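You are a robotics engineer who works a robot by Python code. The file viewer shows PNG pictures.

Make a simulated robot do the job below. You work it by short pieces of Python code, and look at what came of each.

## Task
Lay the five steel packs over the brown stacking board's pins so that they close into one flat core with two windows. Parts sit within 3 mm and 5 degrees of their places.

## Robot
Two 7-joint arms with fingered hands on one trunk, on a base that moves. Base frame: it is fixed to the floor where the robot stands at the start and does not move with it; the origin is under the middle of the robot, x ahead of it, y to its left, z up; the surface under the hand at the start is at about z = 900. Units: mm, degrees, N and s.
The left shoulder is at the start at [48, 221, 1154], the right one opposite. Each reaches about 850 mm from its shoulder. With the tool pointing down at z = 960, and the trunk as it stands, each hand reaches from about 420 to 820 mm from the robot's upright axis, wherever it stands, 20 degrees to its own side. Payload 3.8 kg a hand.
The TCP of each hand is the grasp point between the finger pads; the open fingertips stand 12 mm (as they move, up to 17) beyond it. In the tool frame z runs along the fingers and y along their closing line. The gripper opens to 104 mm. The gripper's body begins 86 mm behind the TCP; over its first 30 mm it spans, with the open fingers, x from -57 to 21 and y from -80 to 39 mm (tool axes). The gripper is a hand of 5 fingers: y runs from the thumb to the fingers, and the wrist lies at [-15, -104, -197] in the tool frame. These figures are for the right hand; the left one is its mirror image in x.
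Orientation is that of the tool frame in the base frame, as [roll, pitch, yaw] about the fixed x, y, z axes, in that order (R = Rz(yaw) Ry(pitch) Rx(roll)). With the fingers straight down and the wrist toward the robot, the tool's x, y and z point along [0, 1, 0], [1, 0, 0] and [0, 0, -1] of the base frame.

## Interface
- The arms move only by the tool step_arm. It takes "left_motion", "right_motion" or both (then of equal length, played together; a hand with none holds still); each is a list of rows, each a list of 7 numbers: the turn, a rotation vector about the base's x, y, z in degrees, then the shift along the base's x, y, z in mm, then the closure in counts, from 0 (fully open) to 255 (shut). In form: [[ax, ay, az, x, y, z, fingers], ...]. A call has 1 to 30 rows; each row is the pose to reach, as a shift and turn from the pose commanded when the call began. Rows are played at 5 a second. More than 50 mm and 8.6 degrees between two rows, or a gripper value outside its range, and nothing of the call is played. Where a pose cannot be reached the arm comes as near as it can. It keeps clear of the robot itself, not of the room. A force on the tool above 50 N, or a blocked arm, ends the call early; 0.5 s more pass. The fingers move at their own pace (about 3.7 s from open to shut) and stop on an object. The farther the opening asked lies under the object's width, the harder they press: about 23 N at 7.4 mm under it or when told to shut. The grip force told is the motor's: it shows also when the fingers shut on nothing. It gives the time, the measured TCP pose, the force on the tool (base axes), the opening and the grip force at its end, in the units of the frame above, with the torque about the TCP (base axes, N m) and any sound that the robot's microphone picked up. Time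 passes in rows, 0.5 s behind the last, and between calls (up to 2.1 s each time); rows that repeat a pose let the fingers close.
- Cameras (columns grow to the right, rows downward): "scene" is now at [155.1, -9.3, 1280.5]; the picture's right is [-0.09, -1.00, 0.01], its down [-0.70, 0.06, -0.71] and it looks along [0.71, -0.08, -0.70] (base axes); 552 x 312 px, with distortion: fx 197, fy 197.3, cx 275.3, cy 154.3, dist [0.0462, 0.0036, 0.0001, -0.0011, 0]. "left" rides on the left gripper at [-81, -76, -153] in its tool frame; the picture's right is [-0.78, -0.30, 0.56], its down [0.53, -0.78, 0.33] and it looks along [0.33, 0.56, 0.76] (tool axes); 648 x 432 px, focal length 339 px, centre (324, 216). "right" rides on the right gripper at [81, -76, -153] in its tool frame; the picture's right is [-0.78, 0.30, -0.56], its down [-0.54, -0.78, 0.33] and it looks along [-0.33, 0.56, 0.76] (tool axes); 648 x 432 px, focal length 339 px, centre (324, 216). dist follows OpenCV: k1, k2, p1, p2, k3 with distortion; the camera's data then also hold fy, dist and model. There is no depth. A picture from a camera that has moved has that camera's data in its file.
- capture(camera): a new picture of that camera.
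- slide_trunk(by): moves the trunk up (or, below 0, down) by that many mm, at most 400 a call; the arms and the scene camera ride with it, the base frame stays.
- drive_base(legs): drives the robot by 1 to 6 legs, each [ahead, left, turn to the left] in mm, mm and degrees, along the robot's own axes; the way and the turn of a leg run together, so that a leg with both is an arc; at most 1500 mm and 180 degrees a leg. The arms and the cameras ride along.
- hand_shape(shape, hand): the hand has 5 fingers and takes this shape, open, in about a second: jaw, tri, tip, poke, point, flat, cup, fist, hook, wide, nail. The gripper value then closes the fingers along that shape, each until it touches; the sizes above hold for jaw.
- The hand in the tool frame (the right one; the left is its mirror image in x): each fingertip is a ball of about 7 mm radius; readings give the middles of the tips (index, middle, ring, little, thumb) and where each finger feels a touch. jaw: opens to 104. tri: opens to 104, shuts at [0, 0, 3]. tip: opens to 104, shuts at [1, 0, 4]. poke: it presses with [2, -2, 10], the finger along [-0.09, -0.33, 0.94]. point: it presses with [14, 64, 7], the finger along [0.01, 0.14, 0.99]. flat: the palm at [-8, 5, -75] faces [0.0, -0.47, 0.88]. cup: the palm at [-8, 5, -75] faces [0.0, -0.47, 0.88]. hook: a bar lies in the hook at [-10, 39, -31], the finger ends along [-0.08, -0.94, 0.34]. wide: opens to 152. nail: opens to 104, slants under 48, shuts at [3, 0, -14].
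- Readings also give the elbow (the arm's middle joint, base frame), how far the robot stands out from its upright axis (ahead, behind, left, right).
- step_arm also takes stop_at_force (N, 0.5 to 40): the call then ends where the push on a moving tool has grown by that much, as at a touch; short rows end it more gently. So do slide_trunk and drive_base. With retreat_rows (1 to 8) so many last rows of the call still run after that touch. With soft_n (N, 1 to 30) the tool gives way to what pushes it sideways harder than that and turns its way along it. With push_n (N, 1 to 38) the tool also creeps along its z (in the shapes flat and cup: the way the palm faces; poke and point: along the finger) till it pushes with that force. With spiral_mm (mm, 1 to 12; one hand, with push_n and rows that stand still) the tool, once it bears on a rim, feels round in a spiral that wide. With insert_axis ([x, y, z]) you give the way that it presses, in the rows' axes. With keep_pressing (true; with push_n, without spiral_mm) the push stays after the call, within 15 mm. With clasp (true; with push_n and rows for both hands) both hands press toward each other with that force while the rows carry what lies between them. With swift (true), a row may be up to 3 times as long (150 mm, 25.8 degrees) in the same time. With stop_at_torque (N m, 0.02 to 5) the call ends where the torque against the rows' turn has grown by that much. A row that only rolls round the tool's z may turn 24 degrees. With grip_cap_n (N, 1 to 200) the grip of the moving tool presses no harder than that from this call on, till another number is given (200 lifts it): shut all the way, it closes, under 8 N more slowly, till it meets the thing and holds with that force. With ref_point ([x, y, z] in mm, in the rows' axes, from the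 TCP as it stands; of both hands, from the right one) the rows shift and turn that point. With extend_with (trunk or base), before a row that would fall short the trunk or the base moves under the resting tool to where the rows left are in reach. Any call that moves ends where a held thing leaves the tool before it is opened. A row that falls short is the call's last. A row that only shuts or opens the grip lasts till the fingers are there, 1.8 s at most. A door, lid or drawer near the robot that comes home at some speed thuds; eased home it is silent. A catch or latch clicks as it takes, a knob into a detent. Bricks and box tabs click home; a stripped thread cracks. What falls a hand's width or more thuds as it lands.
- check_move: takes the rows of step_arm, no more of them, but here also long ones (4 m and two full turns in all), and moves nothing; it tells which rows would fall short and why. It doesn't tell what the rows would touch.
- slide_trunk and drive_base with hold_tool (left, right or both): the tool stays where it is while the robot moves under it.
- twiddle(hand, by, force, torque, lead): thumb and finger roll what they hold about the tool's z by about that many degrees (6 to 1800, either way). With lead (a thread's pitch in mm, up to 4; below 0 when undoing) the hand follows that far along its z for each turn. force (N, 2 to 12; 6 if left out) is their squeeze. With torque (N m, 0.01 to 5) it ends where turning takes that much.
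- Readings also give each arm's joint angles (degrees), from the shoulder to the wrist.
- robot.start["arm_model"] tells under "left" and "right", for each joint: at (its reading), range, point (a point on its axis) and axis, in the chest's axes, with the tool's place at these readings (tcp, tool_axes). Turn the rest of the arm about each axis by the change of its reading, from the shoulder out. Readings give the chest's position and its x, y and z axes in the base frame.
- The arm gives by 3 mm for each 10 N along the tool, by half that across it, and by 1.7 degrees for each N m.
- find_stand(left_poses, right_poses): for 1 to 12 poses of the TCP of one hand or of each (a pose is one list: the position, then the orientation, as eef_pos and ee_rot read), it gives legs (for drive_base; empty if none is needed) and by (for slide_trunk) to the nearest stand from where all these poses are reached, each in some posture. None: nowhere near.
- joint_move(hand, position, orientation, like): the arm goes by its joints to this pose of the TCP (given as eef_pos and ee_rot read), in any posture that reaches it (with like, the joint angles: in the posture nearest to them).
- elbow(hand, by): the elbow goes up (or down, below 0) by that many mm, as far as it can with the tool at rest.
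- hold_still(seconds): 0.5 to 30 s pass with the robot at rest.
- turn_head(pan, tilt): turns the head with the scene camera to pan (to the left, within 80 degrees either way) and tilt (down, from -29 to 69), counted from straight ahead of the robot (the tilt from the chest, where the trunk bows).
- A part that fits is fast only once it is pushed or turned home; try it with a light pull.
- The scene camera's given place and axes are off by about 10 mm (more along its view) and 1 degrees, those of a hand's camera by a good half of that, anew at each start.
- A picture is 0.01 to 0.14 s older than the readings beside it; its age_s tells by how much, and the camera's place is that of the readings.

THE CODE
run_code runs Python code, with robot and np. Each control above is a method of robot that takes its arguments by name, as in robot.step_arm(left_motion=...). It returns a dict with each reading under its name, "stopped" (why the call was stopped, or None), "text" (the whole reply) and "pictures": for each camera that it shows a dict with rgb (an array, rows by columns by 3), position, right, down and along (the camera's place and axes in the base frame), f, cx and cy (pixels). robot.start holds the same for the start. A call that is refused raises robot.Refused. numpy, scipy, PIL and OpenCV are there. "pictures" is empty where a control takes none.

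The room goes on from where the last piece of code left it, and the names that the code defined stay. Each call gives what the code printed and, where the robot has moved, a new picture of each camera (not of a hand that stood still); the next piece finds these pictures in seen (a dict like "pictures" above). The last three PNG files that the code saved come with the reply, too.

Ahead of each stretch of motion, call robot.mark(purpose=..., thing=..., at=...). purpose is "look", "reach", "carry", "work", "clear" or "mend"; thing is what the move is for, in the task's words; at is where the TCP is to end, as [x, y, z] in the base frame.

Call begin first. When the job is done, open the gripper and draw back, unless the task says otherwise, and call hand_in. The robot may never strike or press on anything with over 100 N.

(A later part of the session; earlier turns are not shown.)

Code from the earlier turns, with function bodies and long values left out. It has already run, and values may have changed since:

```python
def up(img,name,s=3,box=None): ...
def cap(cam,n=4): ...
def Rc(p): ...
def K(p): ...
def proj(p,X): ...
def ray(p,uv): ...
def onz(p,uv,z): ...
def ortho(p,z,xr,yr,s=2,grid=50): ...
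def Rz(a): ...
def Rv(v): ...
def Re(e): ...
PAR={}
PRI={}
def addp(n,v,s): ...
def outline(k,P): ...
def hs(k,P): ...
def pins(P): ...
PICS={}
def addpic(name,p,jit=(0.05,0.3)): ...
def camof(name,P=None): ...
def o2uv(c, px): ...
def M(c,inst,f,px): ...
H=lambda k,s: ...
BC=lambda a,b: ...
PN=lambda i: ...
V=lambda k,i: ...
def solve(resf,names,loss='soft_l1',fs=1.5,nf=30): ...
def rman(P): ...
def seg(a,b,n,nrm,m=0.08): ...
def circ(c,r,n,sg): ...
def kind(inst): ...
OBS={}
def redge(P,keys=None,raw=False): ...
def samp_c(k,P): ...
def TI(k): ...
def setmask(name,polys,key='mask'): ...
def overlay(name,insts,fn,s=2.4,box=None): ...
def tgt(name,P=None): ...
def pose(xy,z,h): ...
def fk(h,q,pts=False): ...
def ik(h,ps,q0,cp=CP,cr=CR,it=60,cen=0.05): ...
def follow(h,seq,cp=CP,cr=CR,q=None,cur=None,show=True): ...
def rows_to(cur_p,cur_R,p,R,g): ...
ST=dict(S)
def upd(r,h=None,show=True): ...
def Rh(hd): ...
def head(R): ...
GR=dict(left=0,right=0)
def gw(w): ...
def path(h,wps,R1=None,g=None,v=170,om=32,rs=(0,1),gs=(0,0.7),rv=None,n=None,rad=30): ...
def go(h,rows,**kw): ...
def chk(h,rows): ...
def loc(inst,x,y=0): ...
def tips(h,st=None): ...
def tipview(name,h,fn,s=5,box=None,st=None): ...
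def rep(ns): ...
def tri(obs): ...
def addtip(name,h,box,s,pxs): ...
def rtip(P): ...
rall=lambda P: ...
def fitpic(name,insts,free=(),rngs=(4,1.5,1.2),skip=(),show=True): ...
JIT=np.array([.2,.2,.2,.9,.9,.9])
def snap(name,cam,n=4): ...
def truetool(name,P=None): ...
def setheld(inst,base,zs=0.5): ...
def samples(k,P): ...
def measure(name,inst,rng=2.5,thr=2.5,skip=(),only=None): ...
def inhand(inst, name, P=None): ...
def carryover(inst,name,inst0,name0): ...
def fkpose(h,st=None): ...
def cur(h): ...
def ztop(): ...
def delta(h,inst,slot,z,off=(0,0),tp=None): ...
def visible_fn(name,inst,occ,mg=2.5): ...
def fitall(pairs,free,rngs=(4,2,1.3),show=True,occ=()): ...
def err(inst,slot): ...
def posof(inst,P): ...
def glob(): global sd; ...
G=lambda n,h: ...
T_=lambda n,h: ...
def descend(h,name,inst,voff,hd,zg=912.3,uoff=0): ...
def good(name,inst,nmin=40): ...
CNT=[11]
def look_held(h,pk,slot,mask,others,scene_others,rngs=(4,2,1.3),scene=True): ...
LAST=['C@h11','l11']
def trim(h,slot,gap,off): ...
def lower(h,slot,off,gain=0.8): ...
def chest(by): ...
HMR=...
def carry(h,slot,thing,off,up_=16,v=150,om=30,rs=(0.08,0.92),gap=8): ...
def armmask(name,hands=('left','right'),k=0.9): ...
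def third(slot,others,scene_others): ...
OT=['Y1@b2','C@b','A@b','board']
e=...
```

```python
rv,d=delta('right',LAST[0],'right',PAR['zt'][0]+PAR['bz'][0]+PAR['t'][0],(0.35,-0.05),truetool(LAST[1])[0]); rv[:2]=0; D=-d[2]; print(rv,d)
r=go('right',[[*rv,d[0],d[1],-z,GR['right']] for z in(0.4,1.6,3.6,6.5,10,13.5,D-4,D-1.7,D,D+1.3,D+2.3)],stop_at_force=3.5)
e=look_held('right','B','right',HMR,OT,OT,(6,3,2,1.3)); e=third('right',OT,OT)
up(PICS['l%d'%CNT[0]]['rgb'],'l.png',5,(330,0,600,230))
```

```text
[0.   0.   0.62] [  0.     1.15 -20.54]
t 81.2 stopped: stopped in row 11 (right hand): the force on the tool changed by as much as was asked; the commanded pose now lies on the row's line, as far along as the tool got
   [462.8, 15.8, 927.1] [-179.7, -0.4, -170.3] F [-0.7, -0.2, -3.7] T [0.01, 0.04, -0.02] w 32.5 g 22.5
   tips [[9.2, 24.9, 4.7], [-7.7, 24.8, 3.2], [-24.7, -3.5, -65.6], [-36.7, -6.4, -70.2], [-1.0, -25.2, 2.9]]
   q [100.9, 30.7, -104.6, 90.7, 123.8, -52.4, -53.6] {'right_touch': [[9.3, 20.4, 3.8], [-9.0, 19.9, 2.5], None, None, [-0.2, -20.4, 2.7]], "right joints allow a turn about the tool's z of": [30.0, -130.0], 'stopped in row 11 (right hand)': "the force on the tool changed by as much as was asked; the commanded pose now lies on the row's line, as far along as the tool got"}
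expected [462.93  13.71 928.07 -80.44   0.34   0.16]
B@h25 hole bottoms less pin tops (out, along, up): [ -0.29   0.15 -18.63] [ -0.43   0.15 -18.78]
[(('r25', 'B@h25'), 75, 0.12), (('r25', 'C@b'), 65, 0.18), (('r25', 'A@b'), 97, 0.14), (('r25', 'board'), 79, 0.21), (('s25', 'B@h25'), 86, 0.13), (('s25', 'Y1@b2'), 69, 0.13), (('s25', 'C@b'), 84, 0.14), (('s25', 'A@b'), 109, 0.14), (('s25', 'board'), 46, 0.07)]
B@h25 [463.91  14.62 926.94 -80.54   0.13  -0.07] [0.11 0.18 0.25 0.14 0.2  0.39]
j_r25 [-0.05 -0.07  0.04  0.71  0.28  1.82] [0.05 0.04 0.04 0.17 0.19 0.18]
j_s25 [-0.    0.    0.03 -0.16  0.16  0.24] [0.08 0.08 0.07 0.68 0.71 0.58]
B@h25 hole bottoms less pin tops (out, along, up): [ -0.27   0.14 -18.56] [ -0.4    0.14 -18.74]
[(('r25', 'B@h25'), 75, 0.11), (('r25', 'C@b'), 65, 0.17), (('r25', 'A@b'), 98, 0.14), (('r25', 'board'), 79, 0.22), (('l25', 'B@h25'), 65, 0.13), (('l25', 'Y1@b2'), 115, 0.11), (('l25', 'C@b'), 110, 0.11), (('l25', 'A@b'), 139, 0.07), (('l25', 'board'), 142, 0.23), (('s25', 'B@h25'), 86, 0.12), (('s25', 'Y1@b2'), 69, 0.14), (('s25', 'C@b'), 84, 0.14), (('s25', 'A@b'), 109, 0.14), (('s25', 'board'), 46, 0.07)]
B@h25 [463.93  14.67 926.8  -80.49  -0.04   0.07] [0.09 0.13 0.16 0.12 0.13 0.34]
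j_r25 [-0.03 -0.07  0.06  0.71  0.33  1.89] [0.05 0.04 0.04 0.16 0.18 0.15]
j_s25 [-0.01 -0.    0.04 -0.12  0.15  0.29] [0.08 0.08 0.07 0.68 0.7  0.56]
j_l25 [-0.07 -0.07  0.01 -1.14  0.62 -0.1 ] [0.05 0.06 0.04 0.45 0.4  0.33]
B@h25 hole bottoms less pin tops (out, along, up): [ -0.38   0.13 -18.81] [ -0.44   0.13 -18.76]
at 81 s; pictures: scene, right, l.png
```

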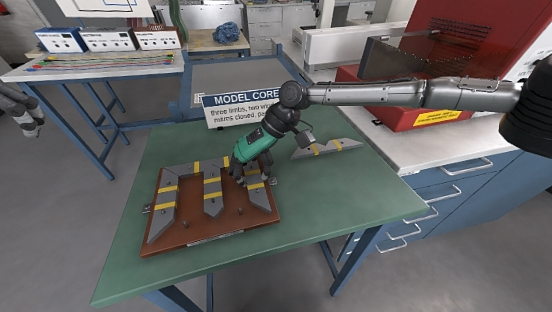

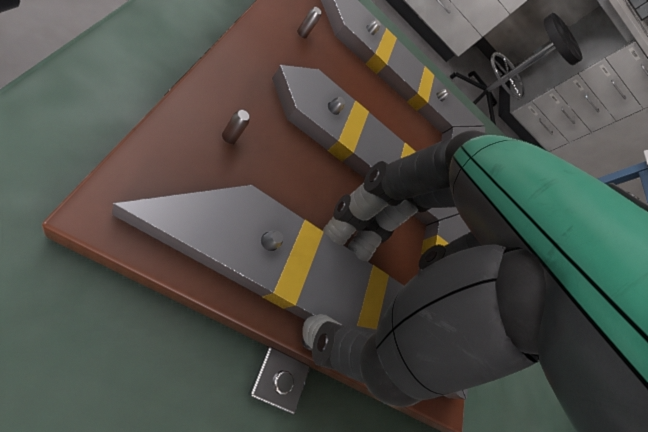

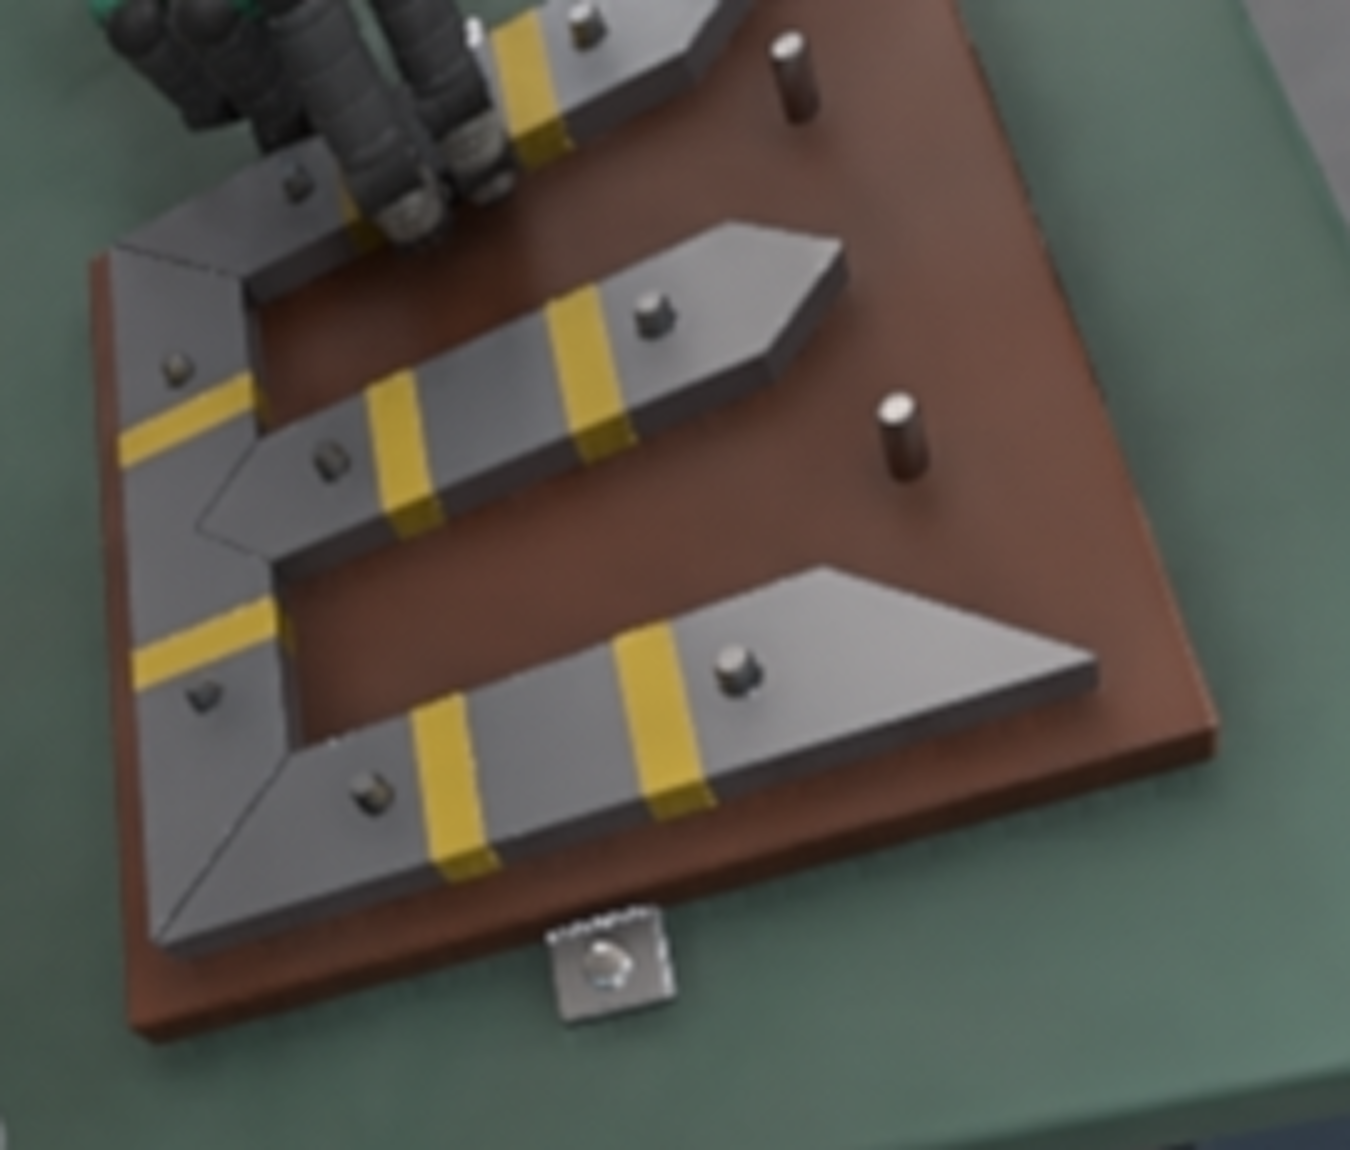

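```python
addp('B@b',PAR[LAST[0]][[0,1,3]],[1,1,1])
p0,R0=cur('right')
robot.mark(purpose='clear',thing='steel pack (right outer limb)',at=[float(p0[0]),float(p0[1]),965.])
r=go('right',[[0,0,0,0,0,0,gw(52)]]); assert ST['right_gripper_width']>47
q=loc('Y2',4.5); hd=PAR['Y2'][2]-180
robot.mark(purpose='reach',thing='steel pack (near yoke)',at=[float(q[0]),float(q[1]),911.])
rows=path('right',[[p0[0],p0[1],980],[q[0],q[1],972],[q[0],q[1],931]],Rh(hd),gw(46),rs=(0.1,0.94),gs=(0.3,0.7),rad=35,v=190,om=40)
assert chk('right',rows); r=go('right',rows)
OT=['Y1@b2','C@b','A@b','B@b','board']
snap('r26','right'); CNT[0]=26; snap('s26','scene'); armmask('s26'); snap('l26','left'); armmask('l26',('right',))
fitall({'s26':OT+['Y2'],'l26':OT},['j_s26','j_l26','B@b'],(3,2,1.3)); err('B@b','right')
fitall({'r26':['Y2']+OT},['j_r26'],(7,4,2,1.3)); overlay('r26',['Y2','board'],'r.png',2.2)
if good('r26','Y2'):
    r=descend('right','r26','Y2',4.5,hd,zg=912.6)
    if cur('right')[0][2]<914.5: r=go('right',[[0,0,0,0,0,0,gw(12)]])
```

```text
t 82.7 stopped: None
   [464.3, 14.1, 927.6] [-179.8, -0.3, -170.5] F [-0.9, -0.4, 1.2] T [0.02, 0.03, -0.02] w 54.1 g 0.1
   tips [[8.2, 32.9, 4.5], [-9.0, 35.4, 4.4], [-25.0, -6.4, -55.6], [-35.8, -9.1, -63.9], [-1.0, -33.8, 2.9]]
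   q [100.8, 30.9, -104.6, 90.8, 123.7, -52.3, -53.6] {'left_mean force': [0.07, -0.16, -0.1], 'right_mean force': [-0.15, -0.09, -0.2], 'right_touch': [None, [-13.2, 36.0, 11.3], None, None, None], "right joints allow a turn about the tool's z of": [30.0, -130.0]}
17 rows: every row is in reach
right fingertips at the last pose, as now bent (base frame): [[614.0, -192.0, 926.0], [620.0, -210.0, 926.0], [580.0, -233.0, 986.0], [580.0, -244.0, 994.0], [549.0, -213.0, 927.0]]
t 86.5 stopped: None
   [582.5, -207.3, 930.7] [179.7, -0.4, 99.7] F [-0.5, 0.1, 0.0] T [0.0, -0.04, 0.0] w 46.3 g 0.0
   tips [[9.5, 30.3, 3.3], [-8.7, 30.7, 4.0], [-25.0, -6.4, -55.6], [-36.0, -8.7, -61.9], [0.3, -30.5, 3.6]]
   q [115.8, 51.6, -123.3, 100.4, 69.4, -42.4, 51.3] {"right joints allow a turn about the tool's z of": [150.0, -120.0]}
[(('s26', 'Y1@b2'), 103, 0.17), (('s26', 'C@b'), 84, 0.13), (('s26', 'A@b'), 108, 0.12), (('s26', 'B@b'), 102, 0.1), (('s26', 'board'), 59, 0.08), (('s26', 'Y2'), 101, 0.08), (('l26', 'Y1@b2'), 113, 0.11), (('l26', 'C@b'), 111, 0.1), (('l26', 'A@b'), 138, 0.07), (('l26', 'B@b'), 93, 0.09), (('l26', 'board'), 165, 0.2)]
j_s26 [ 0.03  0.02  0.01 -0.23  0.28 -0.03] [0.07 0.06 0.04 0.63 0.7  0.34]
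j_l26 [-0.06 -0.09  0.01 -0.96  0.6  -0.15] [0.05 0.06 0.04 0.45 0.38 0.32]
B@b [463.95  14.75 -80.43] [0.13 0.17 0.16]
B@b hole bottoms less pin tops (out, along, up): [ -0.48   0.18 -18.62] [ -0.47   0.18 -18.62]
[(('r26', 'Y2'), 92, 0.12)]
j_r26 [-0.01  0.05 -0.02  0.09  0.02  0.37] [0.14 0.15 0.1  0.46 0.47 0.28]
corr [0.61 1.23] [-0.39  0.25 -0.08] 17.944046972716933
t 88.1 stopped: None
   [583.6, -204.3, 912.8] [-179.7, 0.1, 99.7] F [-0.7, -0.1, 2.0] T [0.01, -0.03, 0.0] w 46.1 g 0.0
   tips [[9.5, 30.3, 3.3], [-8.7, 30.7, 4.0], [-25.0, -6.4, -55.6], [-36.0, -8.7, -61.9], [0.3, -30.5, 3.6]]
   q [113.4, 50.2, -123.4, 99.0, 67.6, -41.4, 52.6] {'right_touch': [None, [-12.2, 29.2, 11.6], None, None, None], "right joints allow a turn about the tool's z of": [140.0, -110.0]}
t 89.4 stopped: None
   [581.7, -205.8, 912.3] [-179.7, 0.0, 99.7] F [0.1, 0.6, 2.0] T [0.07, -0.11, 0.01] w 22.0 g 23.2
   tips [[6.7, 19.4, 4.3], [-7.0, 16.9, 4.8], [-25.0, -7.2, -60.5], [-35.3, -7.0, -67.2], [0.1, -19.7, 2.6]]
   q [113.4, 50.4, -123.4, 99.2, 67.4, -41.3, 52.7] {'left_mean force': [0.08, -0.12, 0.1], 'right_mean force': [0.92, 0.11, 2.19], 'right_touch': [[9.8, 15.4, 5.4], [-9.4, 15.1, 4.6], None, None, [0.0, -15.4, 3.0]], "right joints allow a turn about the tool's z of": [140.0, -110.0]}
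at 89 s; pictures: scene, right, r.png
```

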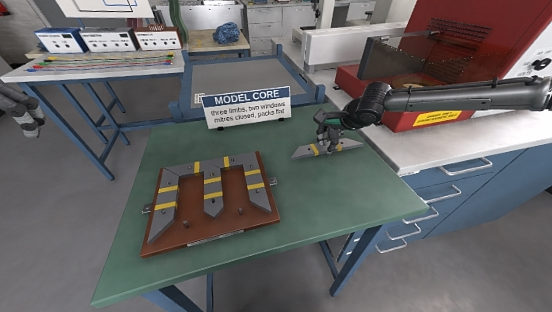

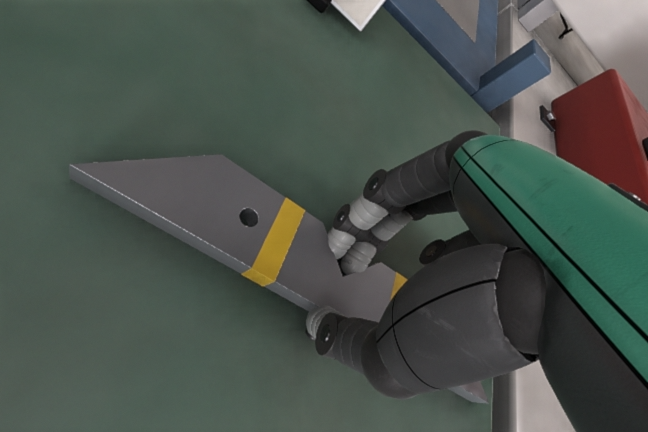

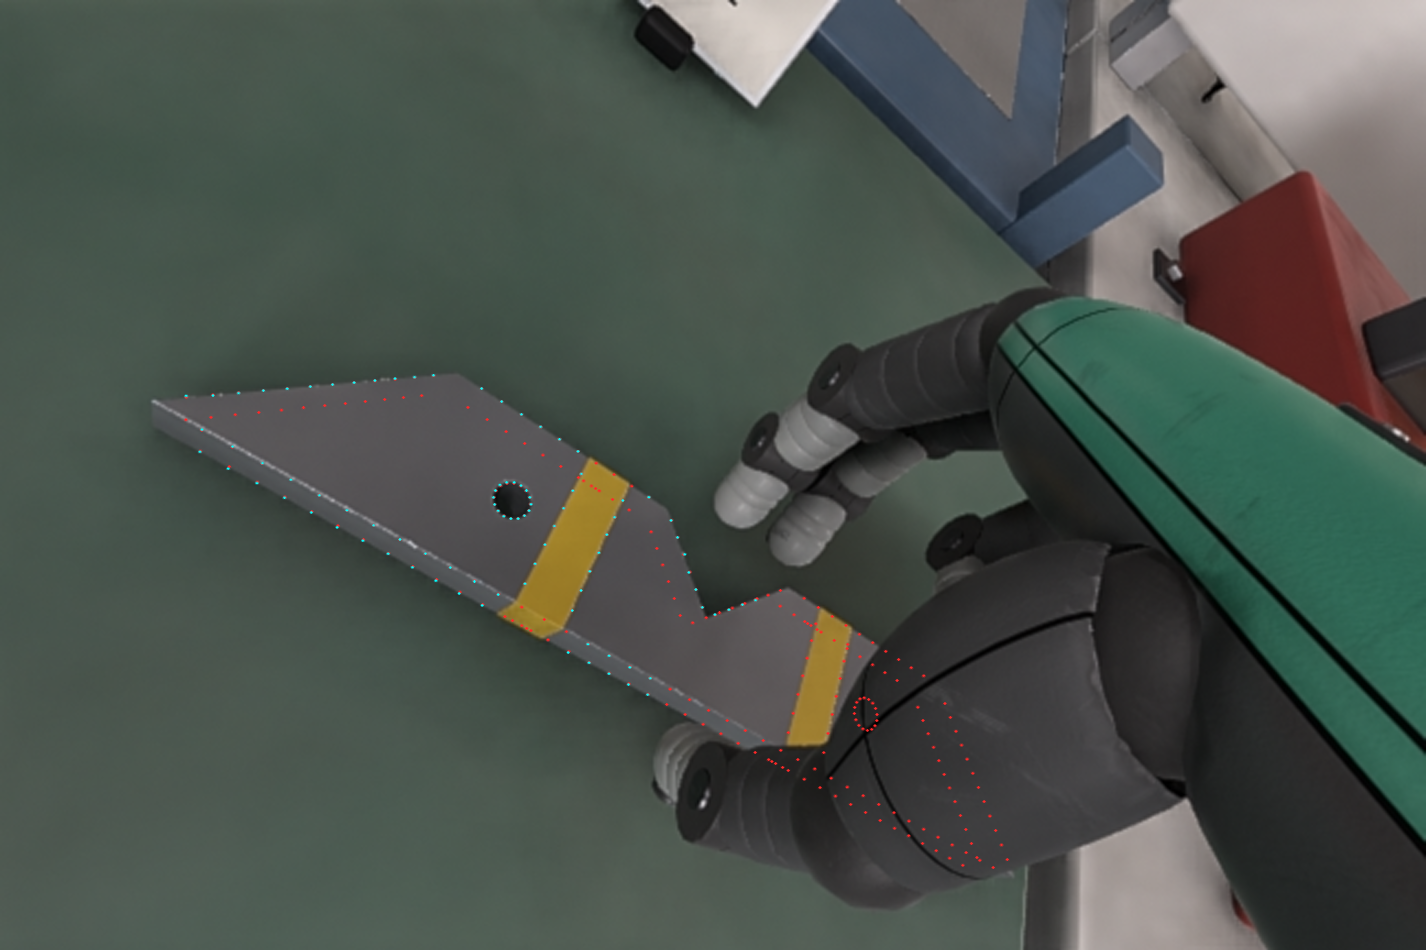

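```python
HMR2=[[(322,235),(335,200),(375,160),(480,120),(647,180),(647,431),(560,431),(530,370),(480,380),(440,388),(400,403),(365,385),(355,372),(310,358),(300,325),(312,302),(335,303),(348,313),(376,316),(385,295),(402,278),(385,258),(365,274),(342,280),(328,258)]]
snap('r27','right'); CNT[0]=27; setmask('r27',HMR2); addp('Y2@2',PAR['Y2'],[1.5,1.5,2]); snap('s27','scene'); armmask('s27')
fitall({'r27':['Y2@2'],'s27':['Y2@2']+OT},['j_r27','Y2@2','j_s27'],(9,6,3,2,1.3)); LAST[:]=['Y2@2','r27']
g=tgt('near'); robot.mark(purpose='carry',thing='steel pack (near yoke)',at=[float(g[0]-4.5),float(g[1]),937.])
r=go('right',[[0,0,0,0,0,z,GR['right']] for z in(1.5,5,10,15,18)])
snap('r28','right'); CNT[0]=28; setmask('r28',HMR2); snap('s28','scene'); armmask('s28'); carryover('Y2@h28','r28',*LAST)
fitall({'r28':['Y2@h28']},['Y2@h28'],(8,5,3,2,1.3))
fitall({'r28':['Y2@h28'],'s28':['Y2@h28']+OT},['j_r28','Y2@h28','j_s28'],(2,1.3)); LAST[:]=['Y2@h28','r28']
overlay('r28',['Y2@h28'],'r0.png',2.2)
if good('r28','Y2@h28') and np.abs(PAR['Y2@h28'][4:]).max()<3 and truetool('r28')[0][2]-PAR['Y2@h28'][2]<2.5:
    r=carry('right','near','steel pack (near yoke)',(0.4,0),v=130)
    e=look_held('right','Y2','near',HMR2,OT,OT,(8,5,3,2,1.3)); e=third('near',OT,OT)
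    overlay(LAST[1],[LAST[0],'C@b','board'],'r.png',2.2); overlay('l%d'%CNT[0],[LAST[0],'board'],'l.png',5,(330,0,620,230))
```

```text
[(('r27', 'Y2@2'), 88, 0.16), (('s27', 'Y2@2'), 87, 0.07), (('s27', 'Y1@b2'), 106, 0.15), (('s27', 'C@b'), 91, 0.13), (('s27', 'A@b'), 105, 0.14), (('s27', 'B@b'), 102, 0.11), (('s27', 'board'), 60, 0.06)]
j_r27 [ 0.1  -0.01  0.03  0.12 -0.54  0.34] [0.15 0.14 0.15 0.5  0.49 0.39]
Y2@2 [ 587.25 -205.51  189.78] [0.54 0.41 0.19]
j_s27 [ 0.02  0.01  0.01 -0.29  0.23  0.  ] [0.07 0.07 0.05 0.63 0.68 0.45]
t 90.7 stopped: None
   [585.1, -206.6, 927.7] [-179.6, 0.1, 99.7] F [-0.1, 0.1, -6.7] T [-0.02, 0.07, 0.01] w 20.9 g 23.1
   tips [[8.5, 19.2, 3.6], [-7.0, 16.9, 4.8], [-25.0, -3.7, -66.3], [-37.4, -6.3, -70.2], [0.1, -19.7, 2.6]]
   q [116.1, 50.5, -124.0, 99.6, 70.3, -42.4, 51.1] {'right_touch': [[11.6, 15.8, 3.6], [-10.0, 13.7, 5.7], None, None, [0.0, -14.5, 2.5]], "right joints allow a turn about the tool's z of": [150.0, -110.0]}
expected [ 588.65 -205.76  927.84 -170.14    0.     -0.23]
[(('r28', 'Y2@h28'), 77, 0.15)]
Y2@h28 [ 588.53 -205.6   927.11 -168.73   -0.32   -0.63] [0.14 0.06 0.19 0.11 0.14 0.32]
[(('r28', 'Y2@h28'), 77, 0.16), (('s28', 'Y2@h28'), 86, 0.09), (('s28', 'Y1@b2'), 107, 0.15), (('s28', 'C@b'), 93, 0.19), (('s28', 'A@b'), 107, 0.14), (('s28', 'B@b'), 100, 0.13), (('s28', 'board'), 60, 0.08)]
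j_r28 [-0.01  0.04 -0.    0.29  0.15 -0.03] [0.18 0.17 0.16 0.55 0.54 0.87]
Y2@h28 [ 588.56 -206.    927.31 -168.75   -0.29   -0.6 ] [0.77 0.46 0.65 0.21 0.19 0.35]
j_s28 [ 0.02 -0.02  0.    0.09  0.12  0.01] [0.08 0.07 0.06 0.66 0.68 0.49]
[-0.17 -0.64 -1.69] [-220.58  305.57   26.24]
21 rows: every row is in reach
right fingertips at the last pose, as now bent (base frame): [[381.0, 110.0, 951.0], [381.0, 95.0, 951.0], [362.0, 75.0, 1021.0], [361.0, 63.0, 1025.0], [343.0, 97.0, 952.0]]
t 95.4 stopped: None
   [363.8, 101.5, 954.2] [179.7, 0.4, 98.0] F [-0.5, -0.8, -5.8] T [0.0, 0.0, 0.01] w 21.3 g 23.3
   tips [[8.5, 19.2, 3.6], [-9.4, 16.9, 4.6], [-25.0, -3.7, -66.3], [-37.4, -6.3, -70.2], [-0.3, -21.2, 3.2]]
   q [117.6, 6.7, -108.4, 119.0, 64.2, -76.7, 110.7] {'right_touch': [[11.6, 16.1, 3.8], [-11.7, 13.6, 4.8], None, None, [0.5, -16.4, 2.6]], "right joints allow a turn about the tool's z of": [100.0, -250.0]}
expected [ 369.35  100.16  953.5  -170.57    0.08   -0.03]
Y2@h29 hole bottoms less pin tops (out, along, up): [ 1.87 -0.61  9.07] [-0.91 -0.55  7.12]
[(('r29', 'Y2@h29'), 88, 0.19), (('r29', 'Y1@b2'), 78, 0.06), (('r29', 'C@b'), 52, 0.16), (('r29', 'A@b'), 85, 0.26), (('r29', 'board'), 58, 0.37), (('s29', 'Y2@h29'), 9, 0.16), (('s29', 'board'), 18, 0.1)]
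Y2@h29 [ 367.92  100.23  953.69 -171.89    1.02   -0.56] [0.16 0.12 0.28 0.11 0.16 0.33]
j_r29 [ 0.08  0.11  0.08 -0.9   0.79 -0.96] [0.05 0.06 0.04 0.3  0.21 0.16]
j_s29 [ 0.06 -0.01  0.06 -0.14 -0.08  0.17] [0.11 0.12 0.17 0.81 0.78 0.85]
Y2@h29 hole bottoms less pin tops (out, along, up): [ 1.86 -0.6   9.09] [-0.9  -0.55  7.14]
[(('r29', 'Y2@h29'), 88, 0.17), (('r29', 'Y1@b2'), 78, 0.06), (('r29', 'C@b'), 52, 0.17), (('r29', 'A@b'), 85, 0.27), (('r29', 'board'), 58, 0.35), (('l29', 'Y2@h29'), 76, 0.12), (('l29', 'Y1@b2'), 106, 0.13), (('l29', 'C@b'), 88, 0.11), (('l29', 'A@b'), 138, 0.08), (('l29', 'B@b'), 55, 0.12), (('l29', 'board'), 116, 0.18), (('s29', 'Y2@h29'), 9, 0.14), (('s29', 'board'), 18, 0.1)]
Y2@h29 [ 367.97  100.2   953.75 -171.84    0.98   -0.56] [0.12 0.1  0.18 0.08 0.12 0.29]
j_r29 [ 0.07  0.09  0.06 -0.78  0.75 -0.99] [0.05 0.05 0.04 0.22 0.2  0.13]
j_s29 [ 0.06 -0.01  0.06 -0.15 -0.1   0.17] [0.11 0.12 0.17 0.81 0.78 0.85]
j_l29 [-0.04 -0.13  0.02 -0.66  0.68  0.09] [0.05 0.06 0.04 0.47 0.38 0.32]
Y2@h29 hole bottoms less pin tops (out, along, up): [ 1.77 -0.57  9.11] [-0.9  -0.52  7.22]
at 95 s; pictures: scene, right, r0.png, r.png, l.png
```

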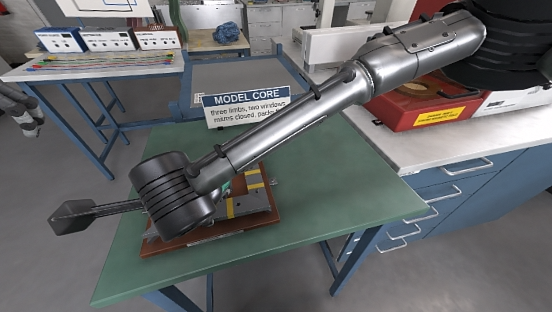

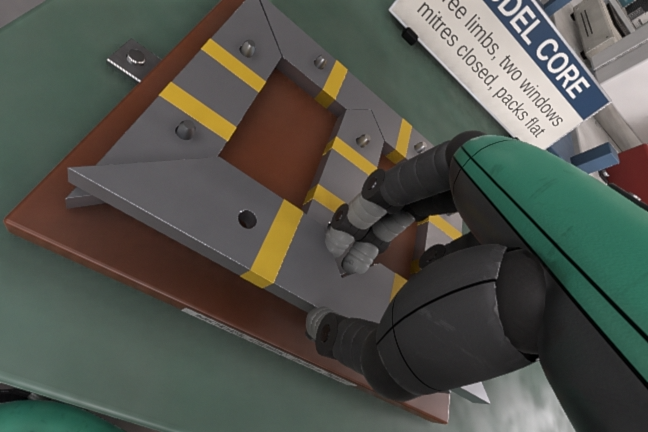

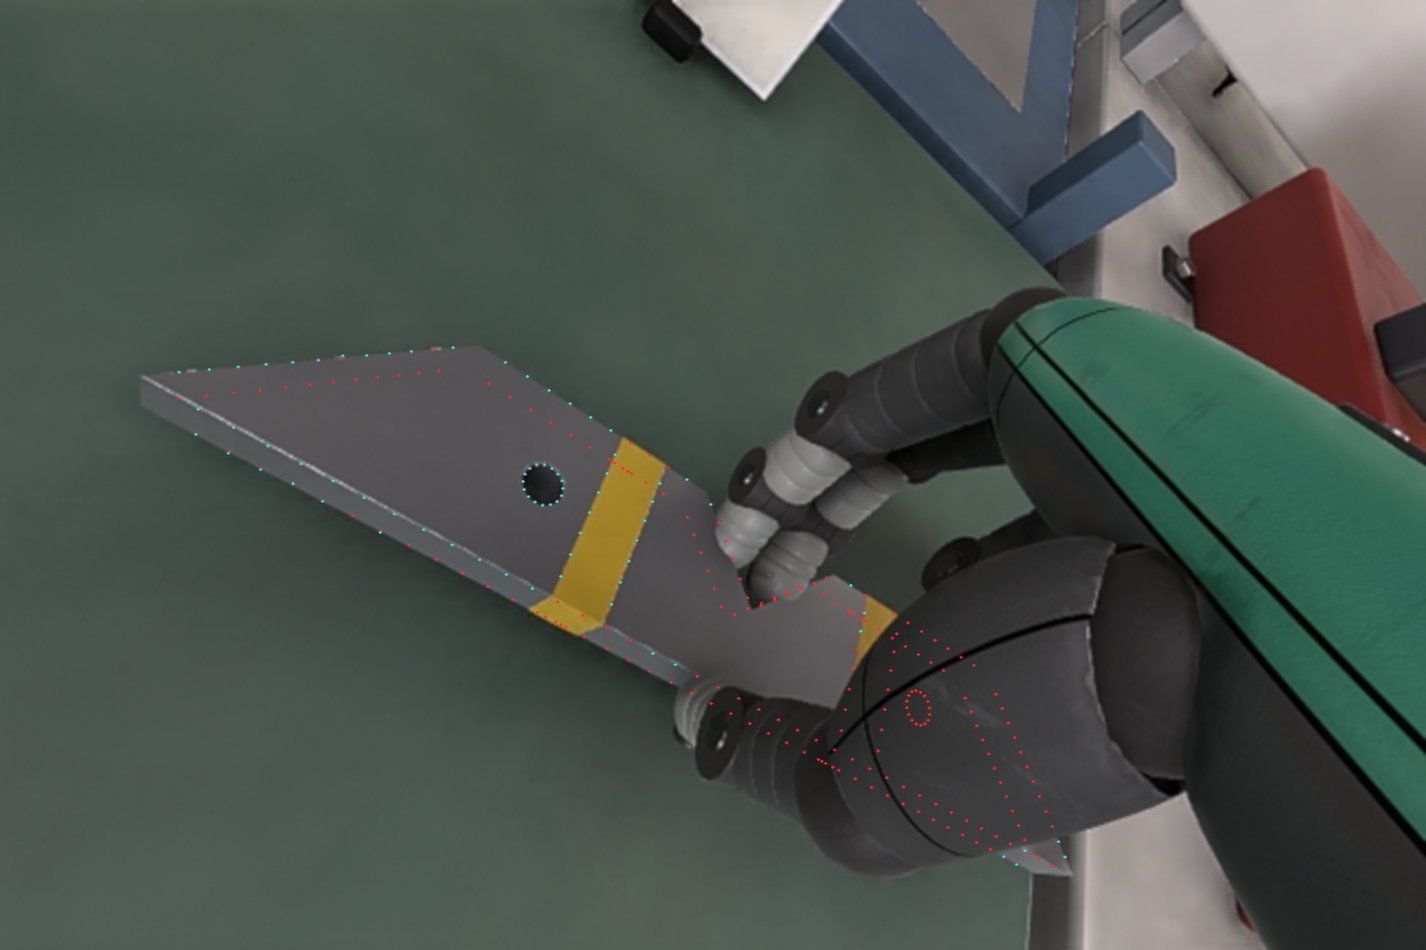

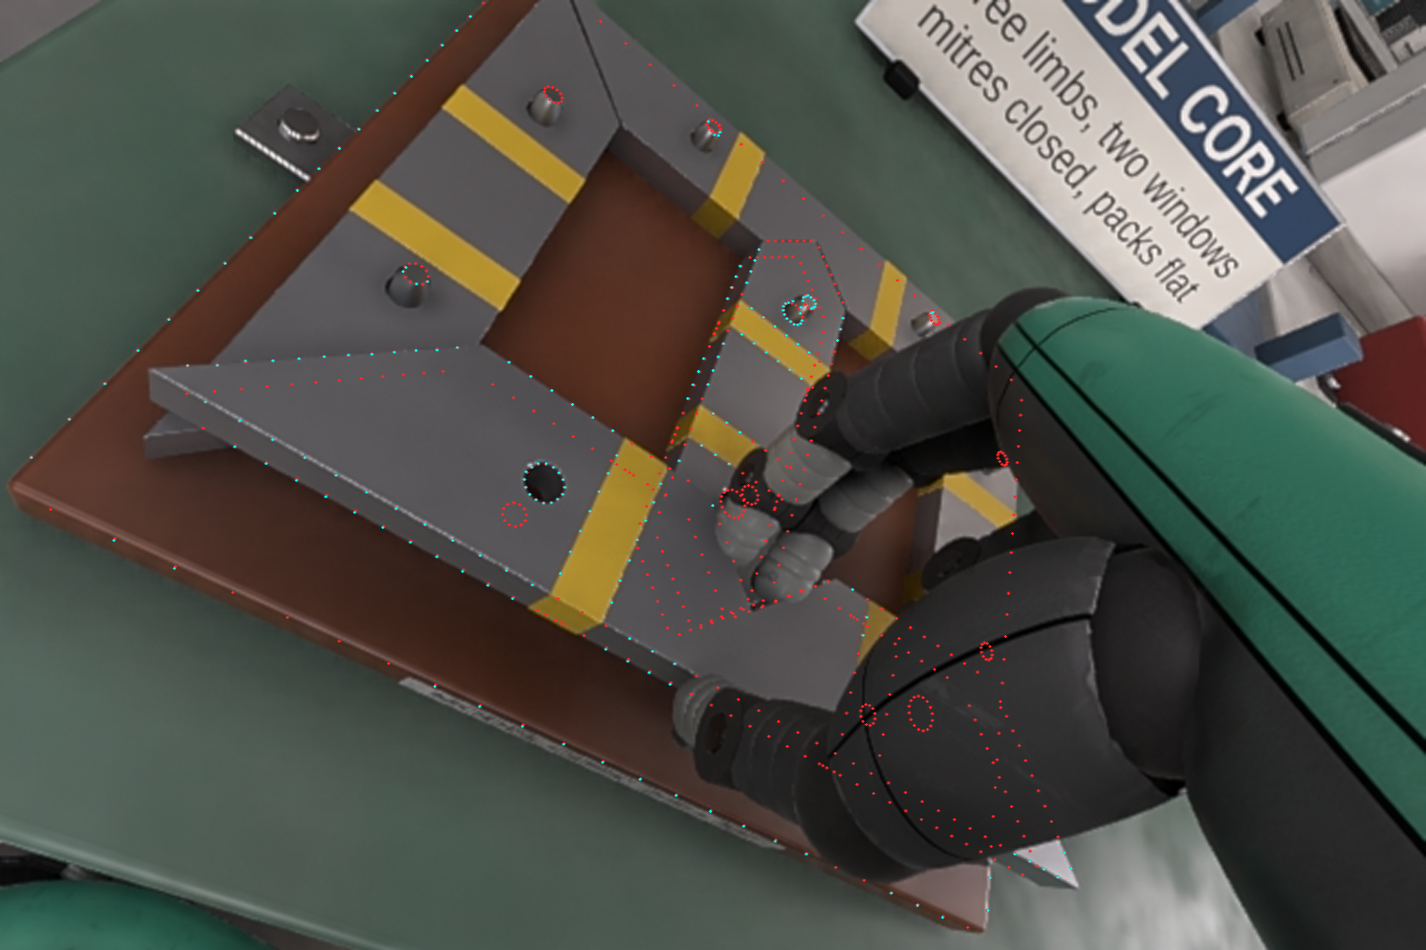

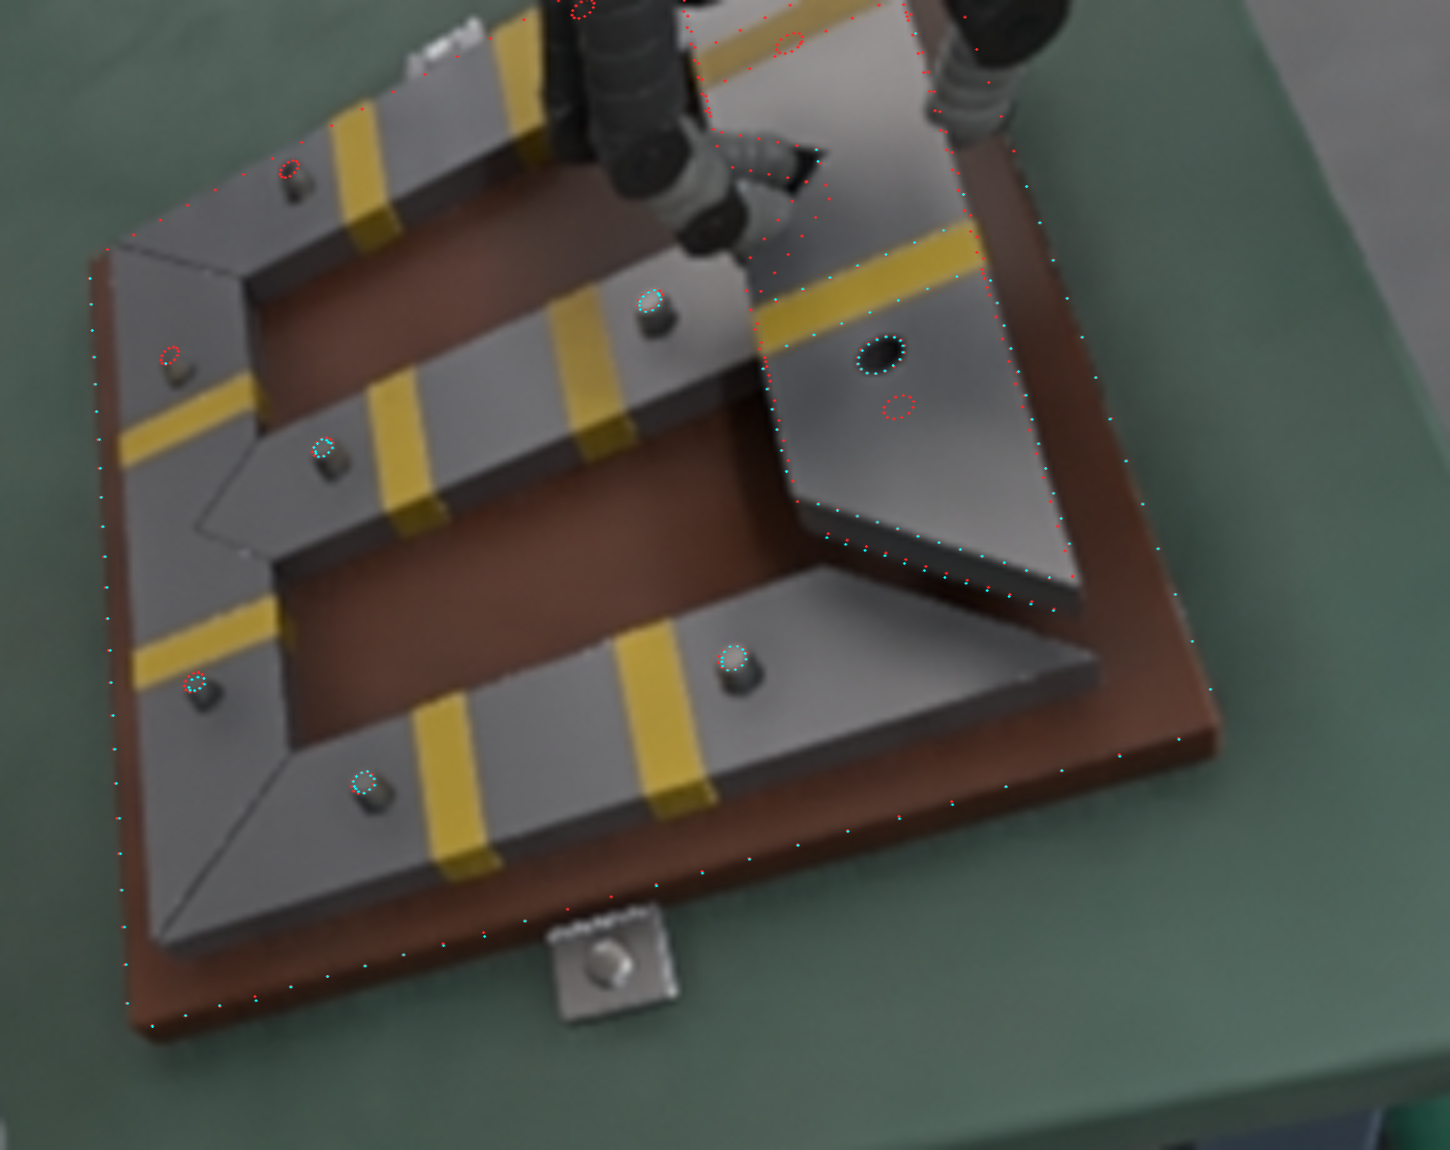

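```python
r=trim('right','near',2.2,(0.4,0))
e=look_held('right','Y2','near',HMR2,OT,OT,(6,3,2,1.3)); e=third('near',OT,OT)
print(truetool(LAST[1])[0])
```

```text
trim [ 0.63 -0.24  1.4 ] [ 0.01 -0.87 -5.97]
t 96.3 stopped: None
   [363.2, 99.1, 949.7] [179.1, -0.2, 99.2] F [-0.8, -0.3, -6.8] T [0.0, 0.0, 0.0] w 21.3 g 23.6
   tips [[8.5, 19.2, 3.6], [-9.4, 16.9, 4.6], [-25.0, -3.7, -66.3], [-37.4, -6.3, -70.2], [-0.3, -21.2, 3.2]]
   q [117.1, 7.4, -109.3, 120.1, 61.9, -75.5, 111.1] {'right_touch': [[11.5, 15.5, 4.4], [-12.4, 14.4, 5.0], None, None, [0.1, -15.9, 3.0]], "right joints allow a turn about the tool's z of": [90.0, -60.0]}
expected [ 367.68   99.61  949.9  -170.47    0.3    -0.03]
Y2@h30 hole bottoms less pin tops (out, along, up): [0.92 0.23 3.24] [0.66 0.23 2.39]
[(('r30', 'Y2@h30'), 89, 0.16), (('r30', 'Y1@b2'), 76, 0.06), (('r30', 'C@b'), 47, 0.14), (('r30', 'A@b'), 80, 0.27), (('r30', 'board'), 51, 0.45), (('s30', 'board'), 12, 0.12)]
Y2@h30 [ 367.64   99.26  948.39 -170.58    0.45    0.1 ] [0.17 0.12 0.27 0.11 0.15 0.32]
j_r30 [-0.06  0.16  0.06 -1.05  0.6   1.38] [0.05 0.07 0.04 0.32 0.21 0.16]
j_s30 [ 0.09 -0.02  0.02 -0.1  -0.2   0.13] [0.13 0.13 0.19 0.81 0.81 0.85]
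Y2@h30 hole bottoms less pin tops (out, along, up): [0.92 0.23 3.24] [0.66 0.23 2.38]
[(('r30', 'Y2@h30'), 89, 0.16), (('r30', 'Y1@b2'), 77, 0.07), (('r30', 'C@b'), 47, 0.16), (('r30', 'A@b'), 80, 0.26), (('r30', 'board'), 52, 0.46), (('l30', 'Y2@h30'), 77, 0.15), (('l30', 'Y1@b2'), 104, 0.12), (('l30', 'C@b'), 88, 0.11), (('l30', 'A@b'), 136, 0.07), (('l30', 'B@b'), 56, 0.13), (('l30', 'board'), 113, 0.25), (('s30', 'board'), 12, 0.12)]
Y2@h30 [ 367.76   99.22  948.44 -170.54    0.44    0.09] [0.12 0.1  0.18 0.08 0.11 0.29]
j_r30 [-0.08  0.13  0.04 -0.87  0.5   1.37] [0.05 0.05 0.04 0.23 0.2  0.13]
j_s30 [ 0.09 -0.02  0.02 -0.1  -0.2   0.13] [0.13 0.13 0.19 0.81 0.81 0.85]
j_l30 [-0.03 -0.14  0.01 -0.53  0.78  0.23] [0.05 0.06 0.04 0.48 0.38 0.32]
Y2@h30 hole bottoms less pin tops (out, along, up): [0.78 0.28 3.28] [0.58 0.29 2.44]
[363.3   98.7  948.17]
at 96 s; pictures: scene, right
```

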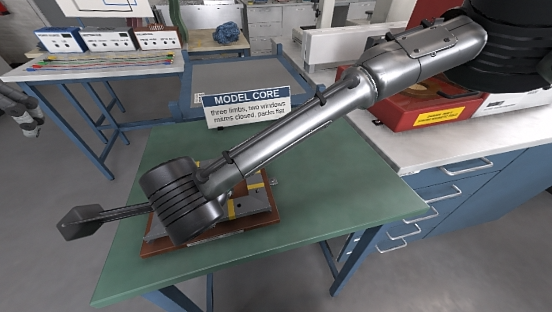

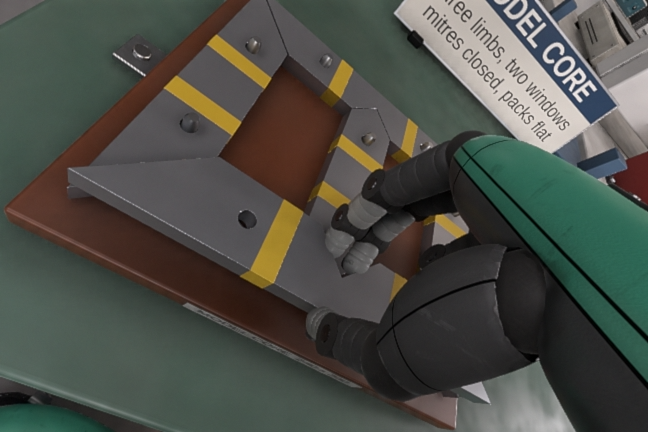

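```python
rv,d=delta('right',LAST[0],'near',937,(0.45,0),truetool(LAST[1])[0]); rv[:2]=0; print(rv,d)
r=go('right',[[*(rv*.8),d[0]*.8,d[1]*.8,-z,GR['right']] for z in(1,3,5.5,8,10,11.5,12.7,13.7)],stop_at_force=3.5)
e=look_held('right','Y2','near',HMR2,OT,OT,(6,3,2,1.3)); e=third('near',OT,OT)
up(PICS['l%d'%CNT[0]]['rgb'],'l.png',5,(330,0,620,230)); up(PICS['r%d'%CNT[0]]['rgb'],'r.png',2.8,(0,80,510,432))
```

```text
[0.  0.  0.1] [  0.21   0.24 -11.43]
t 98.4 stopped: stopped in row 8 (right hand): the force on the tool changed by as much as was asked; the commanded pose now lies on the row's line, as far along as the tool got
   [363.7, 98.8, 938.3] [179.1, -0.3, 99.2] F [1.3, -0.7, -4.8] T [-0.01, -0.03, -0.08] w 21.2 g 23.0
   tips [[9.2, 19.6, 3.9], [-8.2, 17.6, 3.8], [-25.0, -3.7, -66.3], [-37.4, -6.3, -70.2], [-0.2, -20.2, 3.2]]
   q [116.6, 6.6, -110.9, 119.8, 60.5, -74.6, 112.3] {'right_touch': [[10.6, 16.2, 3.7], [-10.2, 13.9, 5.1], None, None, [-0.2, -15.9, 2.7]], "right joints allow a turn about the tool's z of": [90.0, -60.0], 'stopped in row 8 (right hand)': "the force on the tool changed by as much as was asked; the commanded pose now lies on the row's line, as far along as the tool got"}
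expected [ 367.29   98.23  937.99 -170.43    0.3     0.05]
Y2@h31 hole bottoms less pin tops (out, along, up): [-0.24 -0.11 -8.1 ] [ 0.46 -0.1  -6.75]
[(('r31', 'Y2@h31'), 88, 0.2), (('r31', 'Y1@b2'), 73, 0.08), (('r31', 'C@b'), 50, 0.14), (('r31', 'A@b'), 78, 0.25), (('r31', 'board'), 48, 0.38), (('s31', 'board'), 7, 0.1)]
Y2@h31 [ 368.23   99.48  938.17 -170.08   -0.71    0.36] [0.18 0.12 0.27 0.12 0.15 0.33]
j_r31 [ 0.04  0.09  0.1  -0.54 -1.14  0.24] [0.05 0.06 0.04 0.3  0.21 0.17]
j_s31 [ 0.09 -0.01  0.02 -0.07 -0.2   0.12] [0.15 0.13 0.19 0.82 0.83 0.86]
Y2@h31 hole bottoms less pin tops (out, along, up): [-0.23 -0.1  -8.09] [ 0.48 -0.09 -6.74]
[(('r31', 'Y2@h31'), 88, 0.21), (('r31', 'Y1@b2'), 73, 0.08), (('r31', 'C@b'), 50, 0.17), (('r31', 'A@b'), 78, 0.29), (('r31', 'board'), 50, 0.44), (('l31', 'Y2@h31'), 72, 0.09), (('l31', 'Y1@b2'), 111, 0.14), (('l31', 'C@b'), 85, 0.12), (('l31', 'A@b'), 125, 0.08), (('l31', 'B@b'), 63, 0.11), (('l31', 'board'), 111, 0.19), (('s31', 'board'), 7, 0.1)]
Y2@h31 [ 368.45   99.5   938.03 -170.04   -0.72    0.34] [0.11 0.1  0.17 0.07 0.1  0.3 ]
j_r31 [ 0.03  0.09  0.09 -0.55 -1.26  0.34] [0.05 0.05 0.04 0.22 0.2  0.13]
j_s31 [ 0.09 -0.01  0.02 -0.07 -0.2   0.12] [0.15 0.13 0.19 0.82 0.83 0.86]
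j_l31 [-0.05 -0.13  0.02 -0.65  0.65 -0.  ] [0.05 0.06 0.04 0.49 0.39 0.33]
Y2@h31 hole bottoms less pin tops (out, along, up): [-0.48 -0.09 -8.24] [ 0.3  -0.08 -6.86]
at 98 s; pictures: scene, right, l.png, r.png
```

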